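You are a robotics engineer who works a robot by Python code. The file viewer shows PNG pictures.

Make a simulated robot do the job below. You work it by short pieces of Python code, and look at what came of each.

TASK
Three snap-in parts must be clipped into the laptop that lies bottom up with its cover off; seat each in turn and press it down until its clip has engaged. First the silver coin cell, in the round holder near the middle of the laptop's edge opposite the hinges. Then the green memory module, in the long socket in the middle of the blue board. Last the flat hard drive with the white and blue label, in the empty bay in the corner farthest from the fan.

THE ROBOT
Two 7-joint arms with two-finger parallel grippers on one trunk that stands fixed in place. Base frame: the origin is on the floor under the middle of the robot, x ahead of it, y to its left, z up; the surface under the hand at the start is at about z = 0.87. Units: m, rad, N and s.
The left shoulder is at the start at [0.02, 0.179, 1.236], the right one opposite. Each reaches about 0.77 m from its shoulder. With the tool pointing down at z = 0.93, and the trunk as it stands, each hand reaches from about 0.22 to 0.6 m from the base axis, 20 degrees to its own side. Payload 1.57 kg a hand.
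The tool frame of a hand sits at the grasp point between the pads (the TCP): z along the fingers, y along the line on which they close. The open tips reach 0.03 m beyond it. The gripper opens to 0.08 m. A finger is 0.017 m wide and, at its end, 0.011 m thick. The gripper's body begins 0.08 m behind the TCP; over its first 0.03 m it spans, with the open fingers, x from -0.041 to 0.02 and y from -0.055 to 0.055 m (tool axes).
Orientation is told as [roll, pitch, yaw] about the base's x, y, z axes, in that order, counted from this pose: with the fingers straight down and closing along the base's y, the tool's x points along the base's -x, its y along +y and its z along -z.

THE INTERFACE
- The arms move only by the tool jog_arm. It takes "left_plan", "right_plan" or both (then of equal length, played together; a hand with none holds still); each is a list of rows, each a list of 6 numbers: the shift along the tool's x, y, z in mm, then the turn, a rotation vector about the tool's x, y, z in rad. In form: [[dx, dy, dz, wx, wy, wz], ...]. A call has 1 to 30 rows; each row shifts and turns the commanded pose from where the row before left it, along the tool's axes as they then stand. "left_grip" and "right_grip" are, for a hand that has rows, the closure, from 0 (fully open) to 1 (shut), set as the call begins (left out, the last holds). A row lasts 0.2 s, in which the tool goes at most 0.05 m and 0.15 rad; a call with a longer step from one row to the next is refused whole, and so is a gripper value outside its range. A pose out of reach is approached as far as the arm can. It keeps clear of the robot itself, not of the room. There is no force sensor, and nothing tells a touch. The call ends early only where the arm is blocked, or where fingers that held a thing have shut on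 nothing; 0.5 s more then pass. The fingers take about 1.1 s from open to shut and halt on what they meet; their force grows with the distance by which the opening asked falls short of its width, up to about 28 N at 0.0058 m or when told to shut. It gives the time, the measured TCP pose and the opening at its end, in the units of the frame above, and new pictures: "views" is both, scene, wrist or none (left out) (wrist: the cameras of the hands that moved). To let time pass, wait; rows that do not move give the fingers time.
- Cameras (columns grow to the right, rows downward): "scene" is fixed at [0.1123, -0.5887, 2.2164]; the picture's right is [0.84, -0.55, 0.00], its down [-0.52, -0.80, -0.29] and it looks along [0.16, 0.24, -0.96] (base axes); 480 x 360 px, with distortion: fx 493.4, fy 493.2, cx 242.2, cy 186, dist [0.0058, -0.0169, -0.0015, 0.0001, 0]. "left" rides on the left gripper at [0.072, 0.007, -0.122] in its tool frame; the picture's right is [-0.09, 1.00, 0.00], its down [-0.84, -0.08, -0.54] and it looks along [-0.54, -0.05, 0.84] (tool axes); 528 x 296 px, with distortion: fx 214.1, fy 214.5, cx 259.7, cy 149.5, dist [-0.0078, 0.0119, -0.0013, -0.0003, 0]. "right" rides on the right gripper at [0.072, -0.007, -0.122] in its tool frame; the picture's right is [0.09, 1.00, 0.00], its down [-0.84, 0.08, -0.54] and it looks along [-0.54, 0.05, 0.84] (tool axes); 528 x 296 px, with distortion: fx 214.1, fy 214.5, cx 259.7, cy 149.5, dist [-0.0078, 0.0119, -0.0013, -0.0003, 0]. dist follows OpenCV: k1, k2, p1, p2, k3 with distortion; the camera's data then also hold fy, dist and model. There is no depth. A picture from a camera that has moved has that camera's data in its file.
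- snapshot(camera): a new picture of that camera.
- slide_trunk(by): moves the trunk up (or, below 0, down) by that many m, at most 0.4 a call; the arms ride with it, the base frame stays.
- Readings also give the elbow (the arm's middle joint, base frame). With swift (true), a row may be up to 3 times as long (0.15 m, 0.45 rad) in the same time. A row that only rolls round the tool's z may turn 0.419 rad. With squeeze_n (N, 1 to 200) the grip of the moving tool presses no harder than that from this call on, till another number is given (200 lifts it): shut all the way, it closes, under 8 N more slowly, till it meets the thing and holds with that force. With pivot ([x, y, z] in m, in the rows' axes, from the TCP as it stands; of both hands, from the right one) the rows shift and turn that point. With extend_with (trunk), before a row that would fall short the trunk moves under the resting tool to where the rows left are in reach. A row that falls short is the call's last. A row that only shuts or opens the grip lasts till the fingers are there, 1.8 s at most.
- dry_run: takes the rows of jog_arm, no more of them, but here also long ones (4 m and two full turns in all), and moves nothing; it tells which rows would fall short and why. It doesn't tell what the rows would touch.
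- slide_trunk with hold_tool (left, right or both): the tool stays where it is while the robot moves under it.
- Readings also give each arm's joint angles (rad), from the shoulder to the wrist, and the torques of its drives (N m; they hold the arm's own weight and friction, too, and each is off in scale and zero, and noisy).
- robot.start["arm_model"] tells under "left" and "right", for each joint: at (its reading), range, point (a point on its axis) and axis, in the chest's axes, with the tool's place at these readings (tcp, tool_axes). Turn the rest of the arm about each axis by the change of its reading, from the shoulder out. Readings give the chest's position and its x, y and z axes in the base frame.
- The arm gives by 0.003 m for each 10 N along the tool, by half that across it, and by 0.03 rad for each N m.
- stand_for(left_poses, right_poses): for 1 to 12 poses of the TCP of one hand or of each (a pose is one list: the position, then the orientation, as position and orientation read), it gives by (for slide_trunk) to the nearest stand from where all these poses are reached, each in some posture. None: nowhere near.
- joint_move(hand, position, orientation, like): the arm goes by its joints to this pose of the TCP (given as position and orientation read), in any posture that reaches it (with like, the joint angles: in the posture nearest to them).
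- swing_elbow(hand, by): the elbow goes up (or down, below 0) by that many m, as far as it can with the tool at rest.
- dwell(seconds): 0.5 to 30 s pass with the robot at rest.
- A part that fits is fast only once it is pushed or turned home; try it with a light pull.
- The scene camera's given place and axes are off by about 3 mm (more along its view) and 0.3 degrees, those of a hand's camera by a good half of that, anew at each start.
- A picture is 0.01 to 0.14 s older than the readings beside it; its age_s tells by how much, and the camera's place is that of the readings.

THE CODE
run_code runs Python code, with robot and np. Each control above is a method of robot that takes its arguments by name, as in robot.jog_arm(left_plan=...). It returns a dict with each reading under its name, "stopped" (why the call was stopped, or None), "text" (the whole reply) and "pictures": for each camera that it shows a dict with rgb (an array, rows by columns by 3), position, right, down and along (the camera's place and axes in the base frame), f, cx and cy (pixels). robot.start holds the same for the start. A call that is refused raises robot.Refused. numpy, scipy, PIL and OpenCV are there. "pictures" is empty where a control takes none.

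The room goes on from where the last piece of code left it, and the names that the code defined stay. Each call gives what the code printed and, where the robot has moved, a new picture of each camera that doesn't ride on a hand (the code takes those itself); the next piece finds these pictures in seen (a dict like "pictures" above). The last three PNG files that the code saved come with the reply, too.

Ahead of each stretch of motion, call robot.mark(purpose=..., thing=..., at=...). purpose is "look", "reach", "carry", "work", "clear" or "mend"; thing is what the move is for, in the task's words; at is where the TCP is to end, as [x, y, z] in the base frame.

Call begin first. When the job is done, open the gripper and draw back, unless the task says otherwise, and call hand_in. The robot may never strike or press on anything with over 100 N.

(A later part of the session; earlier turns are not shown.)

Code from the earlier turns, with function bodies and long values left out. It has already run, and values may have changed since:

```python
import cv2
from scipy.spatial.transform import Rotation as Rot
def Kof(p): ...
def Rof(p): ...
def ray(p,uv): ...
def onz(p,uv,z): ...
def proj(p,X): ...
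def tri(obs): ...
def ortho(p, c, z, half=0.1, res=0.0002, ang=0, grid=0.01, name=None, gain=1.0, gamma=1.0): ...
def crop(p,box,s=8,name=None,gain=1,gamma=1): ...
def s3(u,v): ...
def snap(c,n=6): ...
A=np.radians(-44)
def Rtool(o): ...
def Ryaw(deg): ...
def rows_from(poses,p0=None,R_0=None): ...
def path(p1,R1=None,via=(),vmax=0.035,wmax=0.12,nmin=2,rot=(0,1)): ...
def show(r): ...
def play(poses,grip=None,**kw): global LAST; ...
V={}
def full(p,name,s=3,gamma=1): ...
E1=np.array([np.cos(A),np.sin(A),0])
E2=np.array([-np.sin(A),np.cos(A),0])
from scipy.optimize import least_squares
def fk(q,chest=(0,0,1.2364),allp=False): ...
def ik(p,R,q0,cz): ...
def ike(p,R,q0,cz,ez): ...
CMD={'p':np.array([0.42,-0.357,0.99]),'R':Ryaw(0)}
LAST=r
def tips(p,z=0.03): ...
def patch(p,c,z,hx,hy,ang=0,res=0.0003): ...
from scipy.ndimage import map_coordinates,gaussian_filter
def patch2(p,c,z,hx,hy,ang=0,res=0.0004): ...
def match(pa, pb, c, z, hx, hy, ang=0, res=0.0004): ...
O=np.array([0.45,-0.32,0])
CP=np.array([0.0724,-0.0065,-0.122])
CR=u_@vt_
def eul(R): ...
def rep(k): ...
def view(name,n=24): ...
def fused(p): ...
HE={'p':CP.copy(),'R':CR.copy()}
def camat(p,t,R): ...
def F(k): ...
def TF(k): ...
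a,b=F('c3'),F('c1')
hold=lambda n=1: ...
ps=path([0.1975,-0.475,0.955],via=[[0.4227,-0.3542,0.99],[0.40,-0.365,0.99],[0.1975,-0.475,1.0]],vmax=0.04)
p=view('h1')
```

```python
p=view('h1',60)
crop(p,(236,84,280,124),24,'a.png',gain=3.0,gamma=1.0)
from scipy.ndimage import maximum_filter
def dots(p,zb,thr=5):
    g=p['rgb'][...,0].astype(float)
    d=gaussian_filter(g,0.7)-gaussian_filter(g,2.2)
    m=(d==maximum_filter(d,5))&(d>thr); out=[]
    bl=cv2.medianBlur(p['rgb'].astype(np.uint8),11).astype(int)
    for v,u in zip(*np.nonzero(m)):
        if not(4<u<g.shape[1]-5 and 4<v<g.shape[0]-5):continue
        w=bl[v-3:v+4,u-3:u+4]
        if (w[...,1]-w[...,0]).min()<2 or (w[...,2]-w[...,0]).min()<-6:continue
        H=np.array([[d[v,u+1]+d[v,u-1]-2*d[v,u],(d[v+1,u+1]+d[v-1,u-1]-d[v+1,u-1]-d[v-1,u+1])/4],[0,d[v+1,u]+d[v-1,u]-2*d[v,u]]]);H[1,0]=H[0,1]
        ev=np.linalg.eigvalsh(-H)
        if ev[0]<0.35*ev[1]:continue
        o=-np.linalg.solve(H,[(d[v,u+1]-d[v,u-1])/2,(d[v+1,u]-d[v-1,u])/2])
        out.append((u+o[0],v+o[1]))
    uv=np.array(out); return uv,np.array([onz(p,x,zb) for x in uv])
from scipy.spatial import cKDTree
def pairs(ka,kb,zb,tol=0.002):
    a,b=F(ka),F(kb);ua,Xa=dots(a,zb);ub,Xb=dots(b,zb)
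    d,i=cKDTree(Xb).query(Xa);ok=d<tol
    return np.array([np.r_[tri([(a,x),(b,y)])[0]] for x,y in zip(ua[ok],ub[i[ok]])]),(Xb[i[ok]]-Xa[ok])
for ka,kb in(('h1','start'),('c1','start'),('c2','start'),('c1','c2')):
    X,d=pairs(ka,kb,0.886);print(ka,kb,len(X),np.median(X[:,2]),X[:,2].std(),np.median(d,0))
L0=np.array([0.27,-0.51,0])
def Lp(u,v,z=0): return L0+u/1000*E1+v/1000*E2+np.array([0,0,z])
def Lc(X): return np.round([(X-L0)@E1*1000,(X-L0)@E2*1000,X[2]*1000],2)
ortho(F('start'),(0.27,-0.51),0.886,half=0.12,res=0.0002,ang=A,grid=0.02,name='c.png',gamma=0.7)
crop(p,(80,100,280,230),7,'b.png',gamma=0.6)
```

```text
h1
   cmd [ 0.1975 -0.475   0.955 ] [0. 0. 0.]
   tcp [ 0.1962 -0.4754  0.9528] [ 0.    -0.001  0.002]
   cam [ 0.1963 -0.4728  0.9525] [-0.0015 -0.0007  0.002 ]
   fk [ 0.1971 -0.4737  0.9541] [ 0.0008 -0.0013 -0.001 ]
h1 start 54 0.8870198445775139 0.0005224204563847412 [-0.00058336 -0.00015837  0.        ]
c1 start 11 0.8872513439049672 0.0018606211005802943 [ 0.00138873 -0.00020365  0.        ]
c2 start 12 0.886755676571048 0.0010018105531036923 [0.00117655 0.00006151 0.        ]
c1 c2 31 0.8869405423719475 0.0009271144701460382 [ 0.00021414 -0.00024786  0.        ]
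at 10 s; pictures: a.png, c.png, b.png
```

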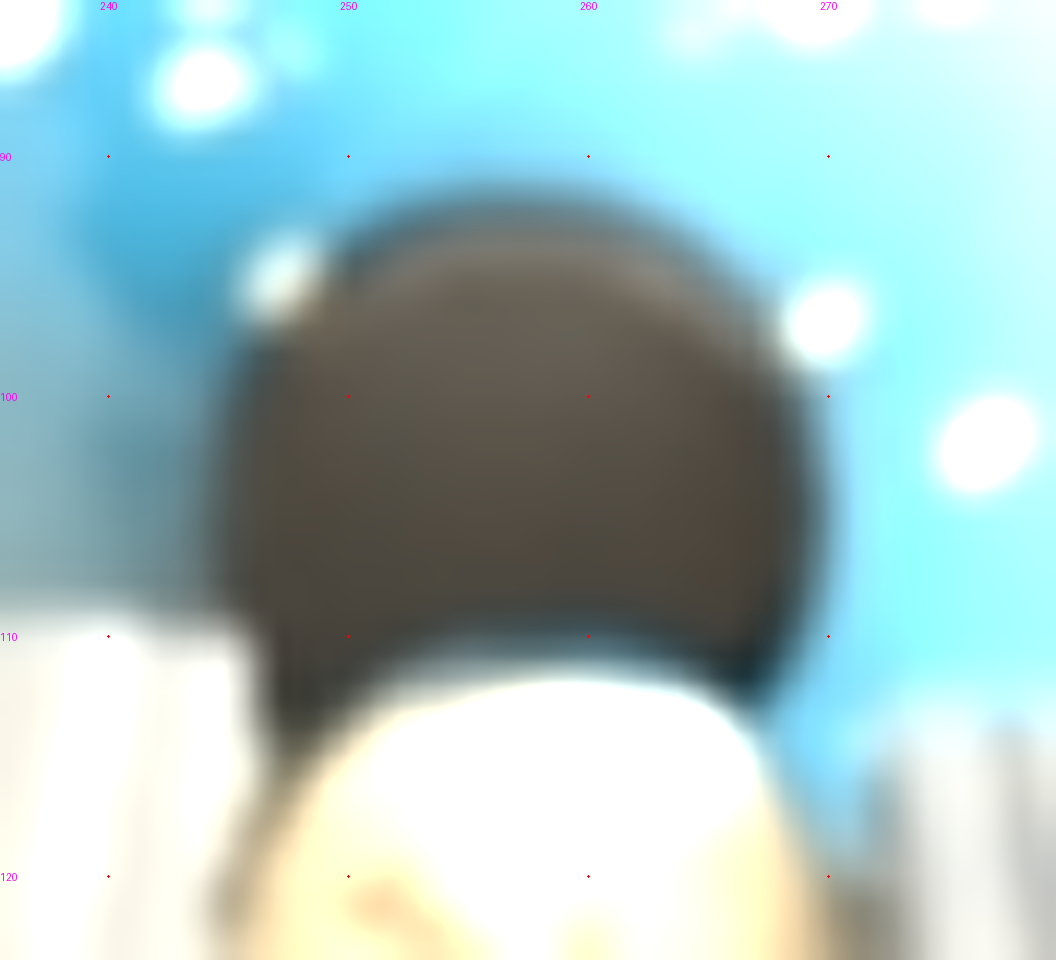

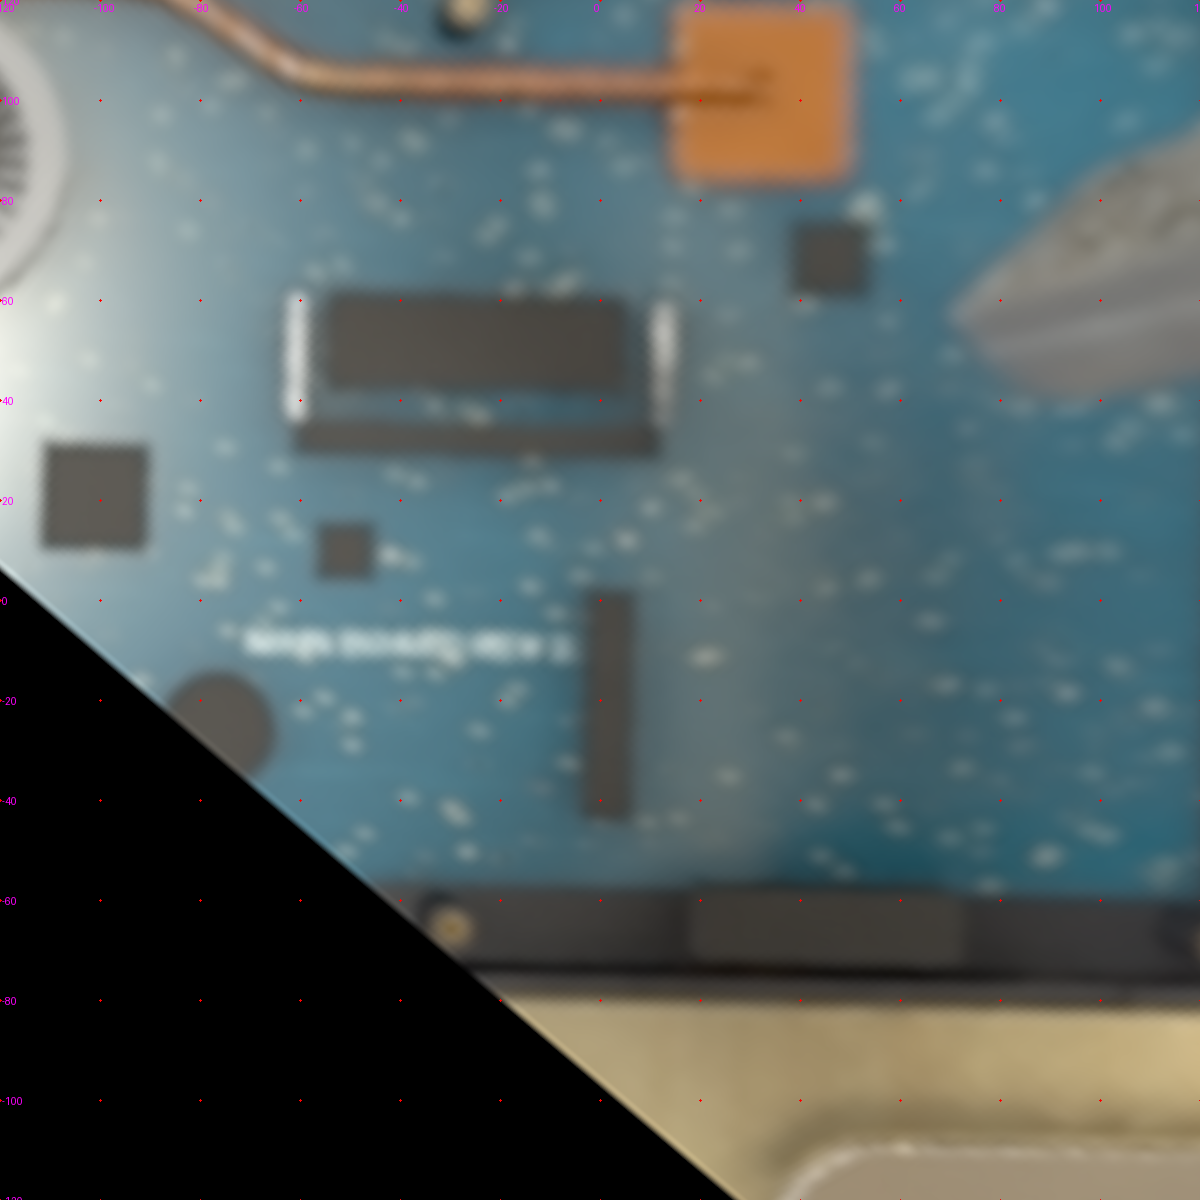

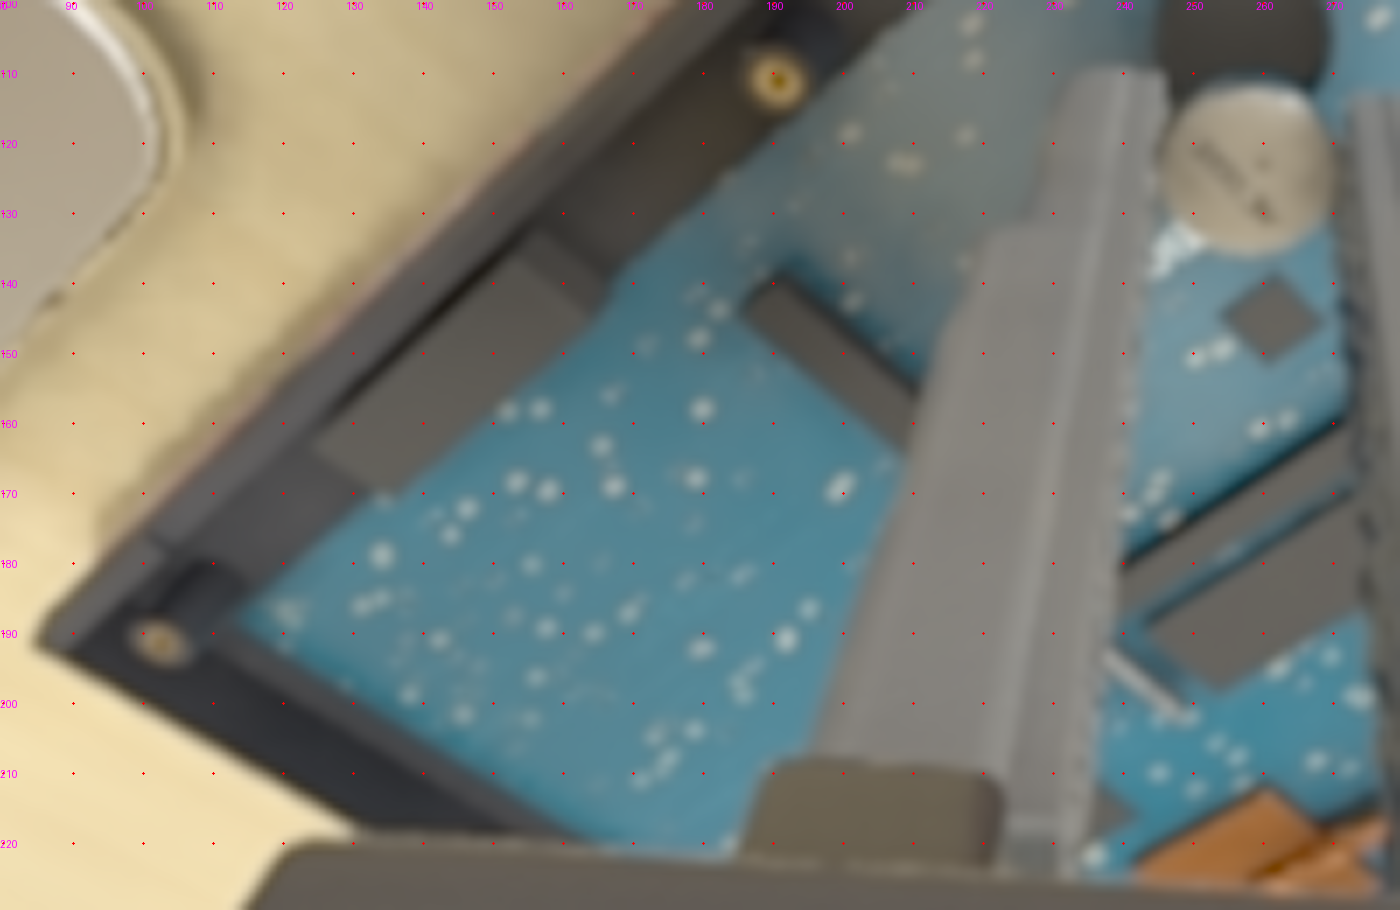

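```python
from scipy.sparse import lil_matrix
ZB=0.887; POSE={}; DOT={}
TIPOBS=[((203.5,106.8),(0.0085,-1,0.0802)),((205,127),(-0.0085,-1,0.0802)),((312.3,116.3),(0.0085,1,0.0802)),((308.3,135),(-0.0085,1,0.0802)),((233.3,109.2),(0.0085,-1,0.0365)),((284.7,113.5),(0.0085,1,0.0365))]
def G(k): return camat(V[k],*POSE[k])
def onzs(p,uv,z):
    n=cv2.undistortPoints(np.array(uv,float).reshape(-1,1,2),Kof(p),np.array(p['dist'])).reshape(-1,2)
    d=np.c_[n,np.ones(len(n))]@Rof(p); o=p['position']; return o+d*((z-o[2])/d[:,2])[:,None]
def BA(keys,tol=0.0016,verbose=True):
    global ZB,MAP
    for k in keys:
        if k not in POSE: POSE[k]=fused(V[k])
        if k not in DOT: DOT[k]=dots(G(k),ZB)[0]
    tracks=[];cent=[]
    for k in sorted(keys,key=lambda k:POSE[k][0][2]):
        X=onzs(G(k),DOT[k],ZB)
        for i,x in enumerate(X):
            if cent:
                d=np.linalg.norm(np.array(cent)-x,axis=1);j=d.argmin()
                if d[j]<tol:
                    if k not in tracks[j]: tracks[j][k]=i
                    continue
            tracks.append({k:i});cent.append(x)
    idx={k:np.array([(j,t[k]) for j,t in enumerate(tracks) if k in t]) for k in keys}
    pri={k:fused(V[k]) for k in keys}
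    def unpack(x):
        HE['p']=CP+x[:3]/1000; HE['R']=Rot.from_rotvec(x[3:6]/1000).as_matrix()@CR
        for i,k in enumerate(keys):
            y=x[8+6*i:14+6*i]; POSE[k]=(pri[k][0]+y[:3]/1000,Rot.from_rotvec(y[3:]/1000).as_matrix()@pri[k][1])
        return 0.887+x[6]/1000
    def f(x,ret=False):
        zb=unpack(x); S=np.zeros((len(tracks),3));W=np.zeros(len(tracks));cams={}
        for k in keys:
            c=cams[k]=G(k);X=onzs(c,DOT[k][idx[k][:,1]],zb);w=1/np.sum((X-c['position'])**2,1)**1.5
            S[idx[k][:,0]]+=X*w[:,None];W[idx[k][:,0]]+=w
        Xm=S/W[:,None]
        e=[(proj(cams[k],Xm[idx[k][:,0]])-DOT[k][idx[k][:,1]]).ravel()/0.2 for k in keys]
        if ret:return Xm,e,zb
        e=np.concatenate(e); e=np.sign(e)*np.sqrt(2*np.log1p(e*e/2))
        t=camat(V['c1'],np.zeros(3),np.eye(3))
        et=np.concatenate([(proj(t,[a,s*(g+x[7]/1000)/2,0.03])[0]-uv)/0.4 for uv,(a,s,g) in TIPOBS])
        return np.r_[e,et,x[:3]/1.5,x[3:6]/3,(x[8:].reshape(-1,6)/[.5,.5,.5,1.2,1.2,1.2]).ravel()]
    x0=np.zeros(8+6*len(keys));x0[:3]=(HE['p']-CP)*1000;x0[3:6]=Rot.from_matrix(HE['R']@CR.T).as_rotvec()*1000;x0[6]=(ZB-0.887)*1000;x0[7]=2.6
    for i,k in enumerate(keys): x0[8+6*i:14+6*i]=np.r_[POSE[k][0]-pri[k][0],Rot.from_matrix(POSE[k][1]@pri[k][1].T).as_rotvec()]*1000
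    def J(x):
        f0=f(x);return np.array([(f(x+1e-3*np.eye(len(x))[i])-f0)/1e-3 for i in range(len(x))]).T
    s=least_squares(f,x0,jac=J,max_nfev=40)
    MAP,e,ZB=f(s.x,True)
    if verbose:
        sd=np.sqrt(np.diag(np.linalg.inv(s.jac.T@s.jac)))
        print('HE',s.x[:6].round(2),'sd',sd[:7].round(2),'zb',round(ZB,5),'gapoff',s.x[7].round(2))
        for i,k in enumerate(keys): print(k,s.x[8+6*i:14+6*i].round(2),'n',int((np.abs(e[i])>1e-4).sum()/2),'med px',np.round(np.median(np.abs(e[i][np.abs(e[i])>1e-4]))*0.2,3))
KEYS=['start','c1','c2','c3','h1']
BA(KEYS,0.002,False);BA(KEYS,0.0012)
def edge_pts(p,c0,r0,z,angs,ch=None,w=0.0022,sign=0):
    g=p['rgb'].astype(float); g=g.mean(2) if ch is None else g@np.array(ch,float); out=[]
    for a in np.radians(angs):
        rr=np.linspace(r0-w,r0+w,89);X=np.c_[c0[0]+rr*np.cos(a),c0[1]+rr*np.sin(a),np.full(89,z)]
        uv=proj(p,X);v=map_coordinates(g,[uv[:,1],uv[:,0]],order=3);d=np.gradient(gaussian_filter(v,4,mode='nearest'))
        d=np.abs(d) if sign==0 else d*sign
        out.append(X[d.argmax()])
    return np.array(out)
def circ(X,r=None):
    c=X[:,:2].mean(0)
    s=least_squares(lambda x:(np.linalg.norm(X[:,:2]*1000-x[:2],axis=1)-(x[2] if r is None else r)),np.r_[c*1000,10],loss='soft_l1',f_scale=0.1); return s.x,np.round(s.fun,2)
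h=G('h1');c0=onz(h,(257.2,104.5),ZB+0.001);print(c0)
X=edge_pts(h,c0,0.0117,ZB+0.001,list(range(70,120,8))+list(range(140,215,8))+list(range(245,285,8)),ch=[0,0.5,0.5],sign=1);print(circ(X))
X=edge_pts(G('start'),c0,0.0117,ZB+0.001,list(range(-95,96,10)),ch=[0,0.5,0.5],sign=1,w=0.004);print(circ(X))
t=TF('h1');c1_=onz(t,(257.8,123.5),-0.0272);print(c1_)
X=edge_pts(t,c1_,0.01,-0.0272,list(range(-20,55,8))+list(range(125,240,8)),ch=[1,0,0],sign=-1);print(circ(X))
ortho(h,c0,ZB+0.001,half=0.02,res=0.00005,grid=0.005,name='a.png',gamma=0.5)
ortho(G('start'),c0,ZB+0.001,half=0.02,res=0.00005,grid=0.005,name='b.png',gamma=0.5)
ortho(t,(0,0),-0.0272,half=0.02,res=0.00005,grid=0.005,name='c.png',gamma=0.8)
```

```text
HE [-0.59  0.96 -0.54 -1.75 -1.56 -0.22] sd [0.52 0.29 1.04 1.54 1.56 1.66 1.15] zb 0.88791 gapoff 2.84
start [-0.24  0.   -0.06  0.28  0.53  0.5 ] n 66 med px 0.108
c1 [ 0.17  0.03  0.19 -0.33 -0.13  0.64] n 35 med px 0.055
c2 [ 0.02 -0.05  0.28 -0.19 -0.12 -0.3 ] n 40 med px 0.035
c3 [-0.01 -0.04 -0.16  0.09  0.14  0.01] n 33 med px 0.029
h1 [ 0.09  0.1  -0.22  0.19  0.   -0.68] n 54 med px 0.034
[ 0.19576506 -0.47488004  0.88890582]
(array([ 195.47683679, -474.87248553,   11.85526132]), array([ 0.29,  0.2 ,  0.06, -0.03, -0.32, -0.36, -0.29, -0.03, -0.  ,  0.08,  0.02,  0.06, -0.04, -0.04,  0.07,  0.09,  0.11, -0.07, -0.03, -0.04, -0.15,
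        0.09]))
(array([ 195.73390452, -474.88098348,   11.79962242]), array([ 0.08, -0.01, -0.  ,  0.  ,  0.1 ,  0.01, -0.17, -0.16, -0.07,  0.02, -0.07,  0.02,  0.02,  0.11,  0.1 ,  0.1 ,  0.01,  0.  , -0.1 , -0.1 ]))
[ 0.00029422 -0.00013154 -0.0272    ]
(array([ 1.03744848, -0.0166797 , 10.17292321]), array([ 0.32,  0.08, -0.05,  0.13, -0.07, -0.06,  0.02, -0.04, -0.03, -0.01, -0.62, -0.38,  0.1 ,  0.52,  0.52,  0.27,  0.05,  0.02, -0.12, -0.23, -0.3 ,
        0.12,  0.07, -0.04, -0.41]))
at 10 s; pictures: a.png, b.png, c.png
```

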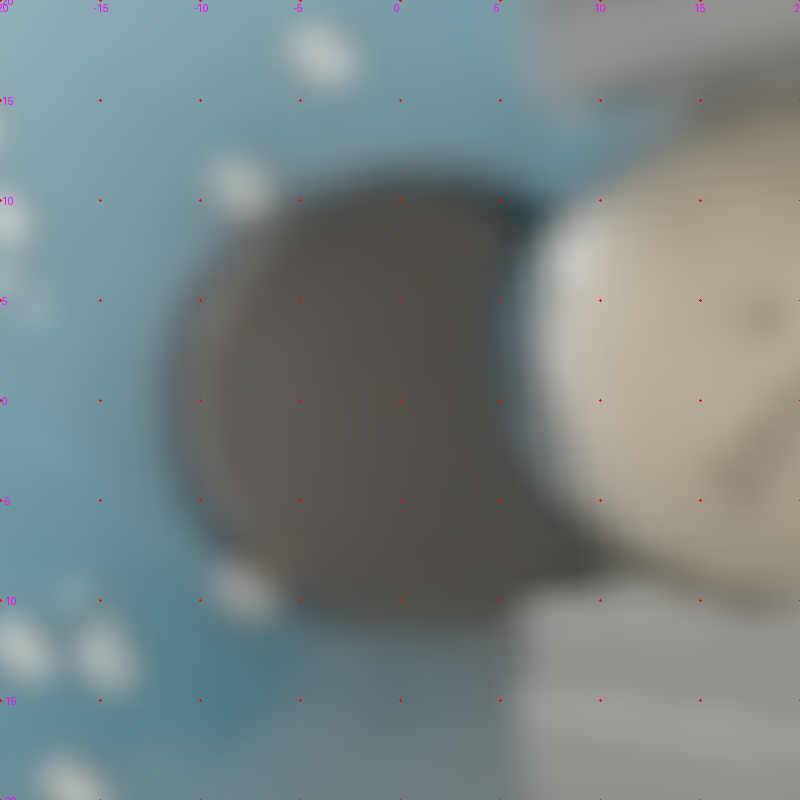

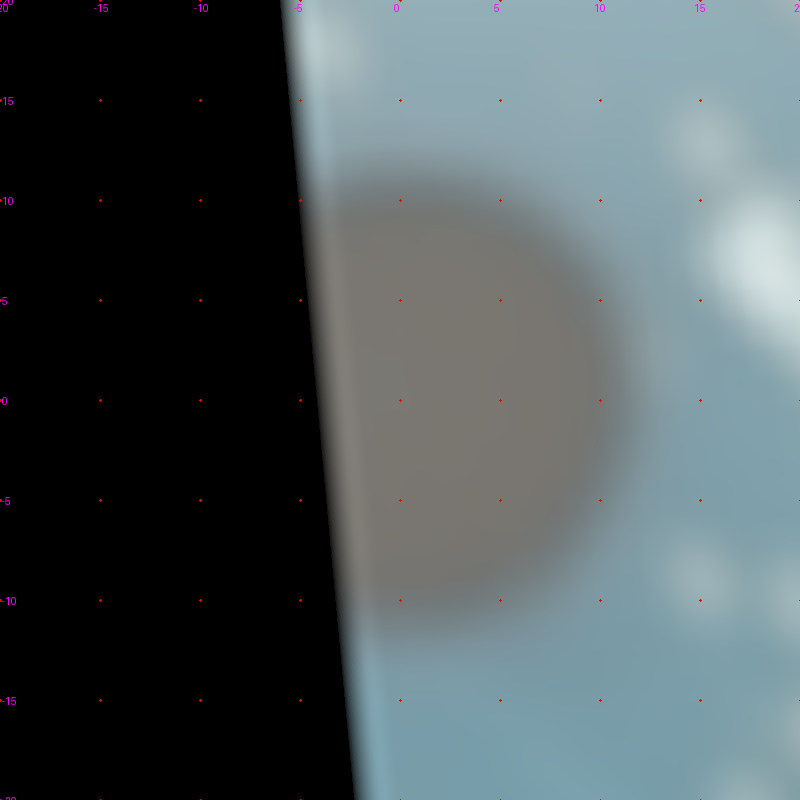

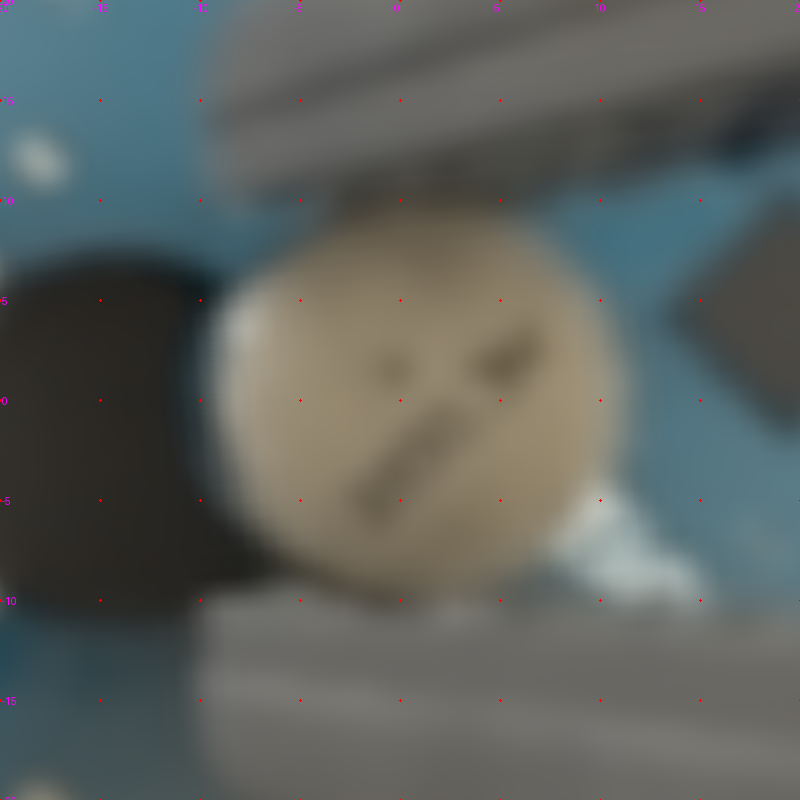

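```python
def locate(k,tol=0.0025):
    POSE[k]=fused(V[k]);DOT[k]=dots(G(k),ZB)[0];T=cKDTree(MAP);t0,Rr=POSE[k]
    x=np.zeros(6)
    for tl in (tol,0.001,0.0006):
        d,i=T.query(onzs(G(k),DOT[k],ZB));ok=d<tl
        def f(x):
            POSE[k]=(t0+x[:3]/1000,Rot.from_rotvec(x[3:]/1000).as_matrix()@Rr)
            return np.r_[(proj(G(k),MAP[i[ok]])-DOT[k][ok]).ravel()/0.15,x/[1,1,1,3,3,3]]
        s=least_squares(f,x,loss='cauchy');x=s.x;f(x)
    print('LOC',k,np.round(POSE[k][0],5),np.round(eul(POSE[k][1]),4),'n',ok.sum(),'med',np.round(np.median(np.abs(s.fun))*0.15,3),'minus cmd mm',np.round((POSE[k][0]-V[k]['cmd']['p'])*1000,2))
    return POSE[k]
robot.mark(purpose='carry',thing='silver coin cell',at=[0.1945,-0.4749,0.92])
play(path([0.1949,-0.4755,0.927],vmax=0.012))
p=view('h2');t,R=locate('h2');print('coin at',t+R@np.array([-0.0012,0,0.03]))
crop(p,(200,70,320,160),10,'b.png',gamma=0.6)
```

```text
t 11.8 stop None pos [0.1938, -0.4751, 0.9258] cmd [ 0.1949 -0.4755  0.927 ] ori [0.0, 0.0, 0.0] gap 0.0187
   q [0.784, 1.918, -1.381, 1.97, 1.593, -0.96, 0.072] tau [1.19, 7.6, 4.4, -0.17, -0.14, 0.08, 0.07] chest [-0.0005, 0.0002, 1.2356] elb [-0.0278, -0.4628, 1.2908]
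h2
   cmd [ 0.1949 -0.4755  0.927 ] [0. 0. 0.]
   tcp [ 0.1938 -0.4751  0.9258] [0. 0. 0.]
   cam [ 0.1953 -0.475   0.9266] [-0.0023 -0.0028 -0.0001]
   fk [ 0.1943 -0.4756  0.9282] [-0.0015 -0.0002 -0.0007]
LOC h2 [ 0.19418 -0.47526  0.92703] [-0.0007  0.     -0.0002] n 111 med 0.095 minus cmd mm [-0.72  0.24  0.03]
coin at [ 0.19537773 -0.47527844  0.89703183]
at 12 s; pictures: scene, b.png
```

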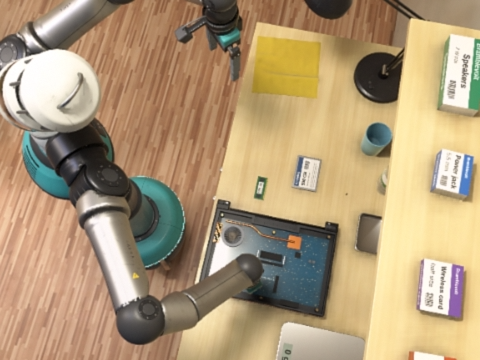

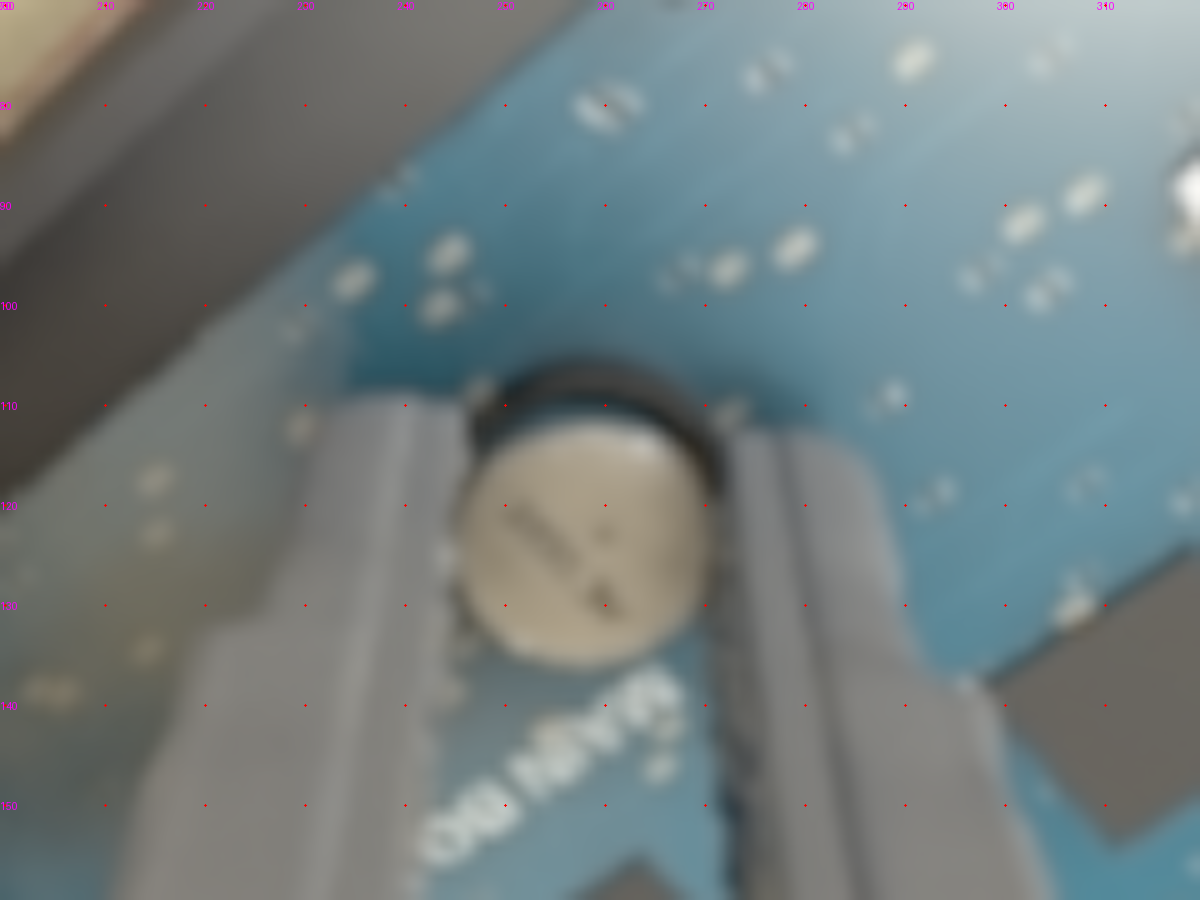

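```python
def force(r,r0):
    q=r['right_joint angles'];p,R,pts,ax=fk(q,allp=True);tip=p+R[:,2]*0.03
    J=np.cross(ax,tip-pts); dt=np.array(r['right_joint torques'])-r0['right_joint torques']
    return np.round(-np.linalg.lstsq(J,dt,rcond=None)[0],1)
REF=LAST
robot.mark(purpose='carry',thing='silver coin cell',at=[0.1945,-0.4749,0.92])
play(path([0.1952,-0.47515,0.9185],vmax=0.004))
p=view('h3');t,R=locate('h3');print('coin at',t+R@np.array([-0.0012,0,0.03]),'F',force(LAST,REF))
crop(p,(200,70,320,160),10,'b.png',gamma=0.6)
```

```text
t 12.6 stop None pos [0.1946, -0.4749, 0.9198] cmd [ 0.1952 -0.4752  0.9185] ori [0.0, 0.0, 0.0] gap 0.0187
   q [0.775, 1.899, -1.395, 1.957, 1.583, -0.941, 0.077] tau [1.42, 7.59, 3.9, -0.53, -0.09, 0.1, 0.02] chest [-0.0004, -0.0, 1.2356] elb [-0.0246, -0.4681, 1.2881]
h3
   cmd [ 0.1952 -0.4752  0.9185] [0. 0. 0.]
   tcp [ 0.1946 -0.4749  0.9198] [0. 0. 0.]
   cam [ 0.1962 -0.4754  0.9187] [ 0.     -0.0002  0.001 ]
   fk [ 0.1946 -0.4751  0.9196] [ 0.001   0.0016 -0.0004]
LOC h3 [ 0.19476 -0.47562  0.91885] [ 0.0006 -0.0002 -0.0002] n 100 med 0.115 minus cmd mm [-0.44 -0.47  0.35]
coin at [ 0.19596432 -0.47559748  0.88884968] F [-0.2  0.7  1.2]
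at 13 s; pictures: scene, b.png
```

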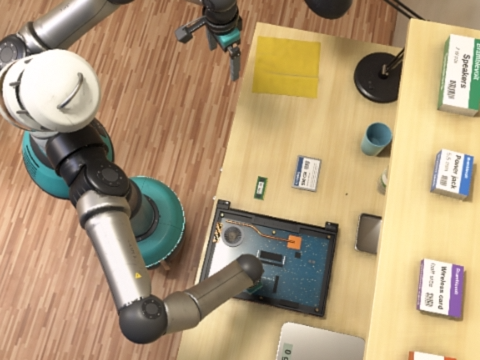

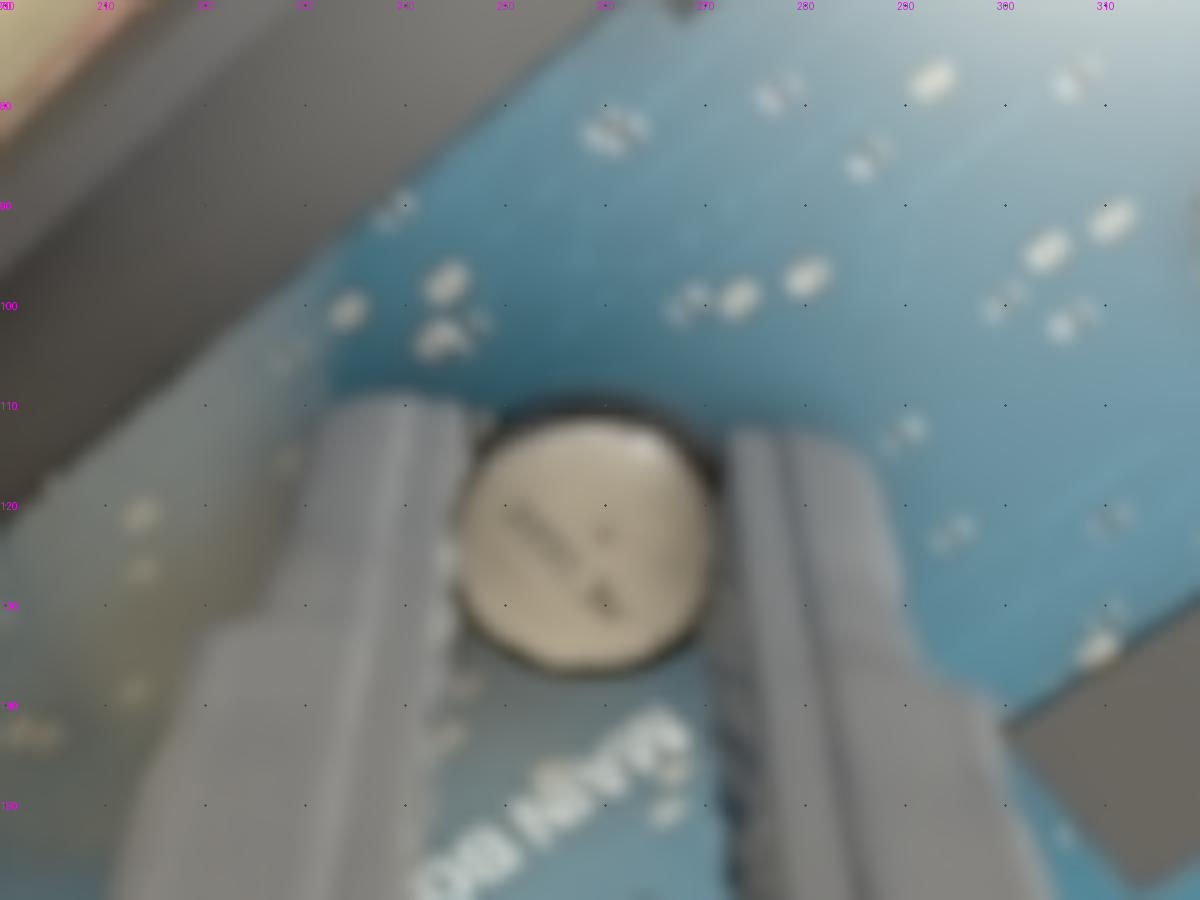

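```python
robot.mark(purpose='work',thing='silver coin cell',at=[0.1945,-0.4749,0.918])
play(path([0.1951,-0.4746,0.9140],via=[[0.1951,-0.4746,0.918]],vmax=0.002))
p=view('h4');t,R=locate('h4');print('coin at',t+R@np.array([-0.0012,0,0.03]),'F',force(LAST,REF))
crop(p,(200,70,320,160),10,'b.png',gamma=0.6)
```

```text
t 13.4 stop None pos [0.1946, -0.4748, 0.9194] cmd [ 0.1951 -0.4746  0.914 ] ori [0.0, -0.001, 0.0] gap 0.0187
   q [0.775, 1.897, -1.395, 1.953, 1.583, -0.937, 0.077] tau [0.24, 5.02, 3.13, 0.01, -0.08, 0.51, 0.08] chest [-0.0009, 0.0006, 1.2358] elb [-0.0196, -0.4634, 1.2875]
h4
   cmd [ 0.1951 -0.4746  0.914 ] [0. 0. 0.]
   tcp [ 0.1946 -0.4748  0.9194] [ 0.    -0.001  0.   ]
   cam [ 0.1963 -0.4753  0.9184] [-0.0003 -0.0013 -0.0002]
   fk [ 0.1959 -0.4759  0.9193] [ 0.0004 -0.0026 -0.0022]
LOC h4 [ 0.19479 -0.47551  0.91837] [-0.0001 -0.0012 -0.0011] n 103 med 0.123 minus cmd mm [-0.31 -0.91  4.37]
coin at [ 0.19602164 -0.47551052  0.88837197] F [-2.2 -0.2  9.5]
at 13 s; pictures: scene, b.png
```

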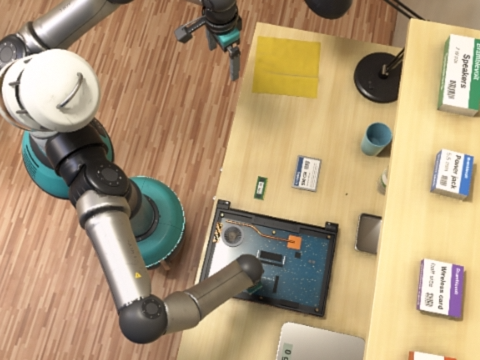

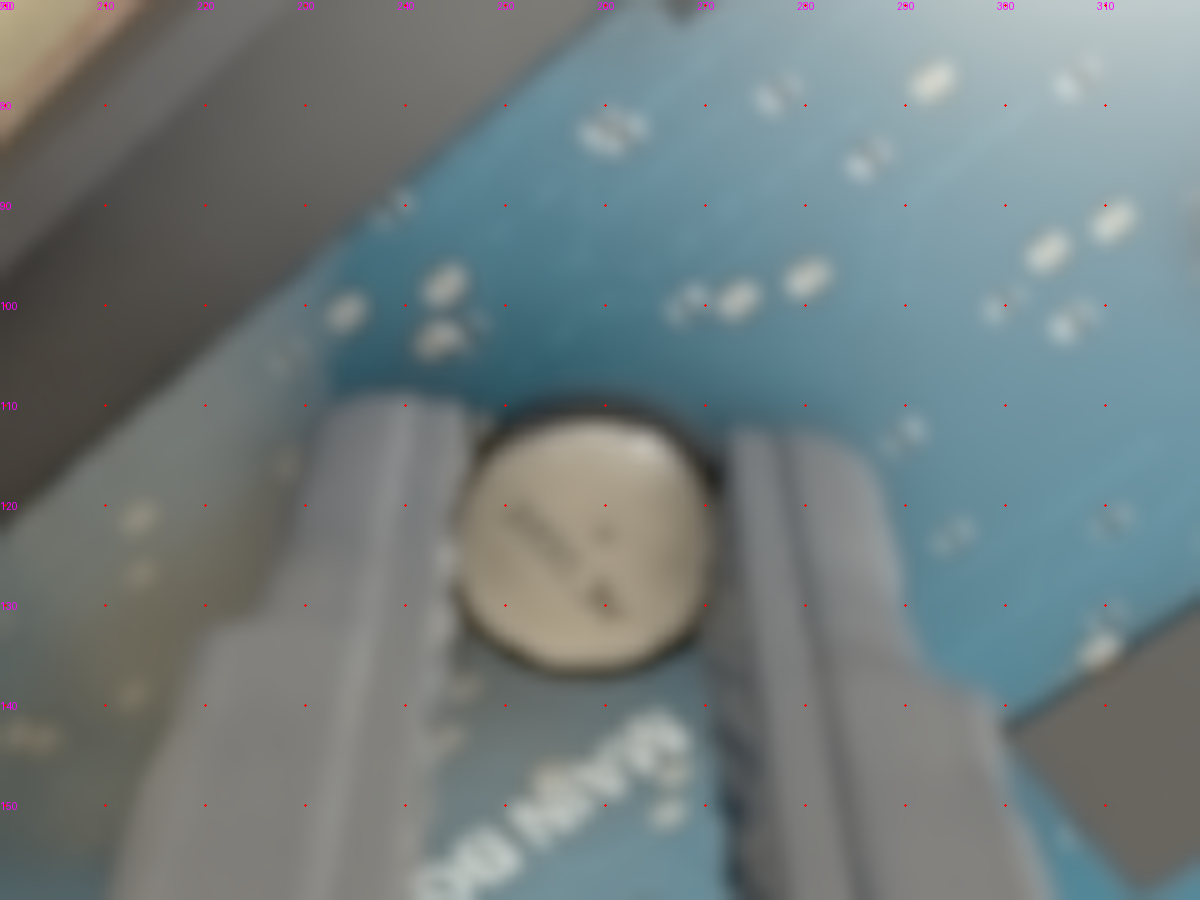

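```python
play(path([0.1951,-0.4748,0.9090],vmax=0.003))
p=view('h5');t,R=locate('h5');print('coin at',t+R@np.array([-0.0012,0,0.03]),'F',force(LAST,REF))
crop(p,(220,90,300,150),12,'a.png',gamma=0.6)
play(path([0.1952,-0.4752,0.9206],vmax=0.004))
p=view('h6');t,R=locate('h6');print('coin at',t+R@np.array([-0.0012,0,0.03]),'F',force(LAST,REF))
crop(p,(220,90,300,150),12,'b.png',gamma=0.6)
```

```text
t 14.1 stop None pos [0.1946, -0.4748, 0.9194] cmd [ 0.1951 -0.4748  0.909 ] ori [0.0, -0.003, 0.0] gap 0.0187
   q [0.773, 1.895, -1.395, 1.95, 1.585, -0.935, 0.075] tau [-1.51, 1.36, 0.4, -0.05, 0.02, 1.13, 0.04] chest [-0.0012, 0.001, 1.2349] elb [-0.0221, -0.4654, 1.2862]
h5
   cmd [ 0.1951 -0.4748  0.909 ] [0. 0. 0.]
   tcp [ 0.1946 -0.4748  0.9194] [ 0.    -0.003  0.   ]
   cam [ 0.1964 -0.476   0.9178] [-0.0004 -0.0044 -0.0002]
   fk [ 0.1962 -0.476   0.9186] [ 0.0018 -0.0026 -0.0024]
LOC h5 [ 0.19473 -0.47549  0.91833] [-0.0009 -0.0026 -0.0015] n 108 med 0.122 minus cmd mm [-0.37 -0.69  9.33]
coin at [ 0.19601286 -0.47551958  0.88833066] F [-4.8  0.3 25.1]
t 15.4 stop None pos [0.195, -0.4745, 0.921] cmd [ 0.1952 -0.4752  0.9206] ori [0.0, 0.0, 0.0] gap 0.0187
   q [0.771, 1.904, -1.386, 1.962, 1.585, -0.944, 0.079] tau [2.22, 8.65, 4.57, -0.2, 0.02, 0.03, -0.03] chest [-0.0002, 0.0004, 1.2362] elb [-0.025, -0.4646, 1.2898]
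h6
   cmd [ 0.1952 -0.4752  0.9206] [0. 0. 0.]
   tcp [ 0.195  -0.4745  0.921 ] [0. 0. 0.]
   cam [ 0.195  -0.4738  0.9206] [ 0.0009 -0.0006  0.0003]
   fk [ 0.1949 -0.4748  0.922 ] [-0.0003  0.0005 -0.0009]
LOC h6 [ 0.19495 -0.47499  0.92074] [-0.0003  0.0001 -0.0003] n 110 med 0.11 minus cmd mm [-0.25  0.21  0.14]
coin at [ 0.19614823 -0.47499882  0.89074082] F [ 0.7 -0.2 -4.1]
at 15 s; pictures: scene, a.png, b.png
```

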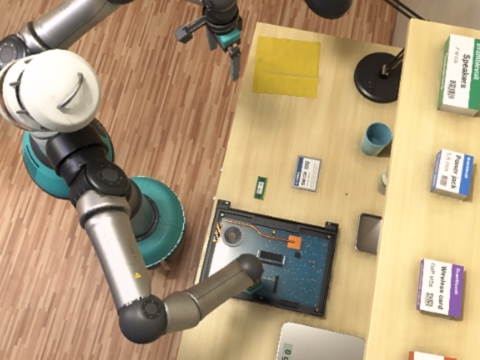

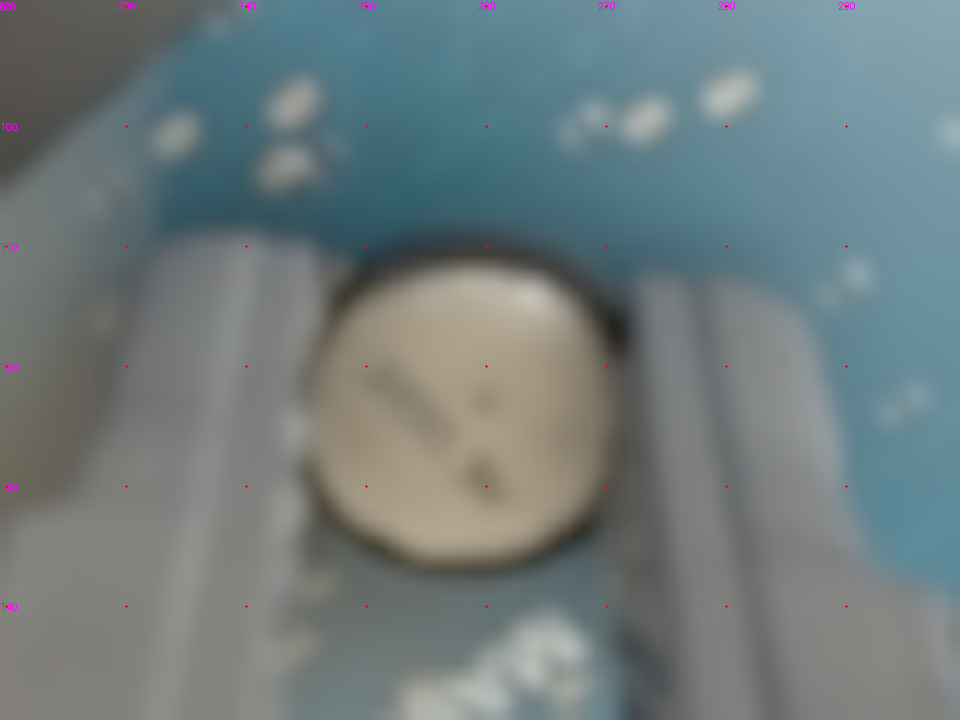

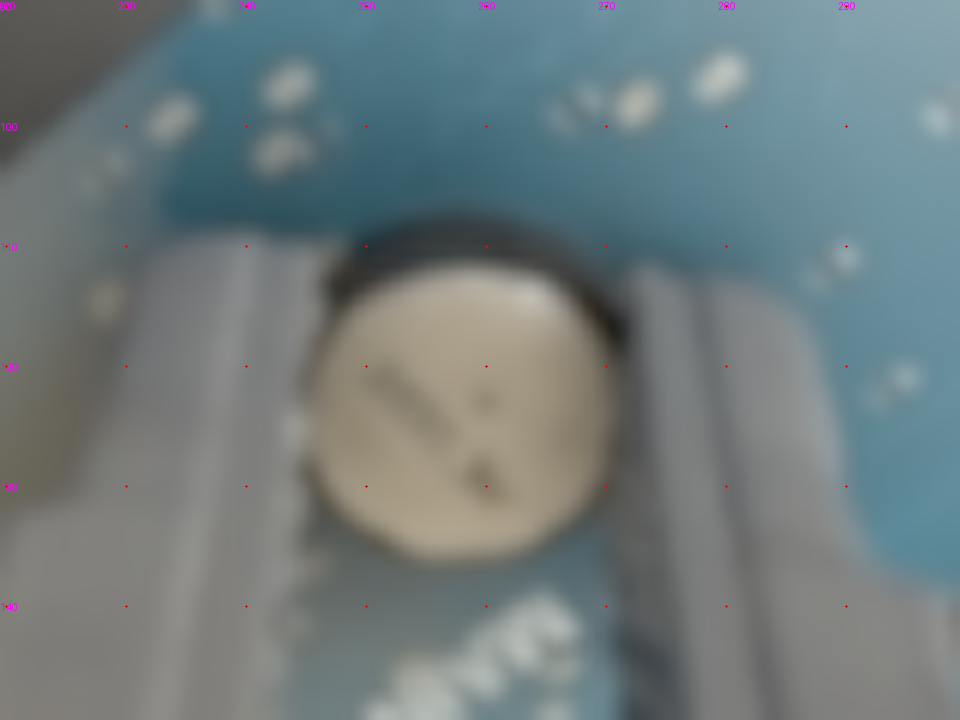

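```python
def chain(*legs):
    sv=dict(CMD);out=[]
    for l in legs:
        ps=path(**l);out+=ps;CMD['p'],CMD['R']=ps[-1]
    CMD.update(sv);return out
robot.mark(purpose='work',thing='silver coin cell',at=[0.1945,-0.4749,0.9187])
play(chain(dict(p1=[0.1950,-0.4750,0.934],vmax=0.008),dict(p1=[0.1949,-0.4748,0.9183],vmax=0.006)))
p=view('h7');t,R=locate('h7');print('coin at',t+R@np.array([-0.0012,0,0.03]),'F',force(LAST,REF))
crop(p,(220,90,300,150),12,'a.png',gamma=0.6)
```

```text
t 16.8 stop None pos [0.1948, -0.4736, 0.9192] cmd [ 0.1949 -0.4748  0.9183] ori [0.0, -0.001, 0.002] gap 0.0187
   q [0.764, 1.904, -1.391, 1.962, 1.583, -0.932, 0.079] tau [1.3, 7.97, 4.2, -0.34, -0.1, 0.09, 0.05] chest [-0.0002, 0.0004, 1.2362] elb [-0.025, -0.4646, 1.2898]
h7
   cmd [ 0.1949 -0.4748  0.9183] [0. 0. 0.]
   tcp [ 0.1948 -0.4736  0.9192] [ 0.    -0.001  0.002]
   cam [ 0.1947 -0.4737  0.9178] [-0.0004 -0.0011  0.0005]
   fk [ 0.1934 -0.4748  0.9196] [ 0.0002  0.0002 -0.0009]
LOC h7 [ 0.1936  -0.47481  0.91834] [-0.0011 -0.     -0.0001] n 105 med 0.115 minus cmd mm [-1.3  -0.01  0.04]
coin at [ 0.19480135 -0.47484603  0.88834039] F [ 0.4  0.4 -0.5]
at 17 s; pictures: scene, a.png
```

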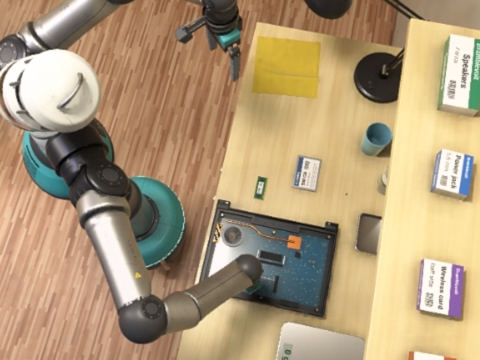

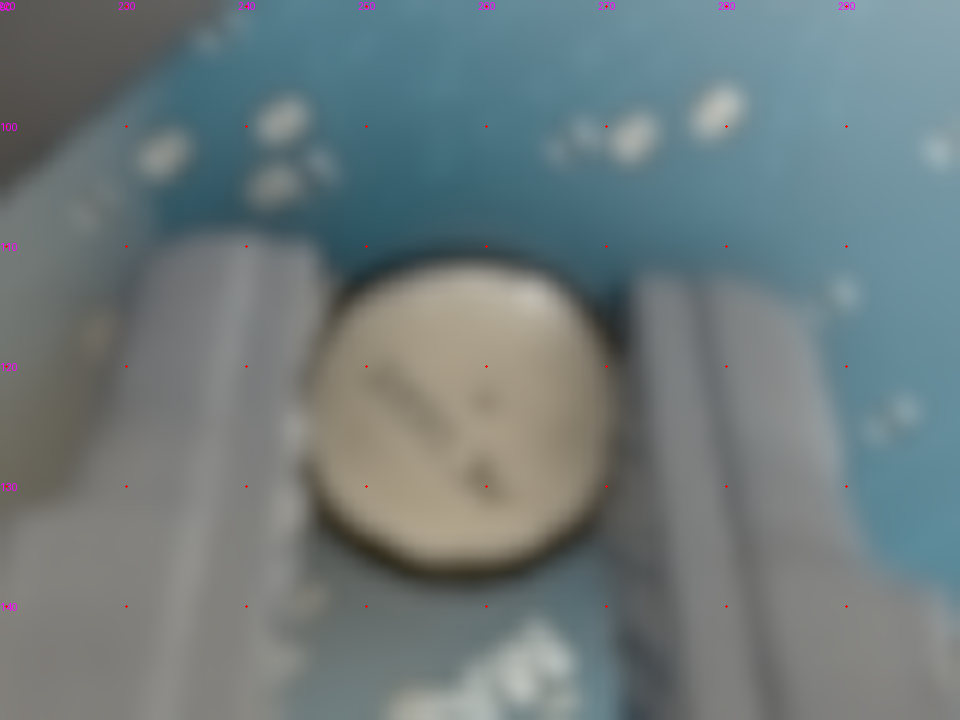

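```python
play([(np.array([0.1957,-0.4748,0.9186]),CMD['R'])])
p=view('h8');t,R=locate('h8');cc=t+R@np.array([-0.0012,0,0.03]);print('coin at',cc,'F',force(LAST,REF))
crop(p,(220,90,300,150),12,'a.png',gamma=0.6)
if np.linalg.norm(cc[:2]-[0.1957,-0.4749])<0.0006:
    play(hold(2)+path([0.1965,-0.4748,0.927],vmax=0.006),grip=0.66)
    p=view('h9');t,R=locate('h9')
    crop(p,(220,90,300,150),12,'b.png',gamma=0.6)
    ortho(G('h9'),(0.1957,-0.4749),0.8912,half=0.02,res=0.00005,grid=0.005,name='c.png',gamma=0.6)
```

```text
t 17.3 stop None pos [0.1948, -0.4732, 0.9186] cmd [ 0.1957 -0.4748  0.9186] ori [0.0, 0.0, 0.0] gap 0.0187
   q [0.764, 1.902, -1.389, 1.963, 1.58, -0.934, 0.084] tau [1.64, 7.66, 4.77, -0.14, -0.1, -0.05, 0.02] chest [-0.0002, 0.0004, 1.2362] elb [-0.025, -0.4646, 1.2898]
h8
   cmd [ 0.1957 -0.4748  0.9186] [0. 0. 0.]
   tcp [ 0.1948 -0.4732  0.9186] [0. 0. 0.]
   cam [ 0.1948 -0.4726  0.9185] [ 0.0001 -0.0011  0.0005]
   fk [ 0.1942 -0.4743  0.9196] [-0.0008  0.0001 -0.0015]
LOC h8 [ 0.19395 -0.47415  0.91838] [-0.0004 -0.0011 -0.0003] n 97 med 0.1 minus cmd mm [-1.75  0.65 -0.22]
coin at [ 0.1951844  -0.47416483  0.88838305] F [-0.3 -0.3 -1.4]
at 17 s; pictures: scene, a.png
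```

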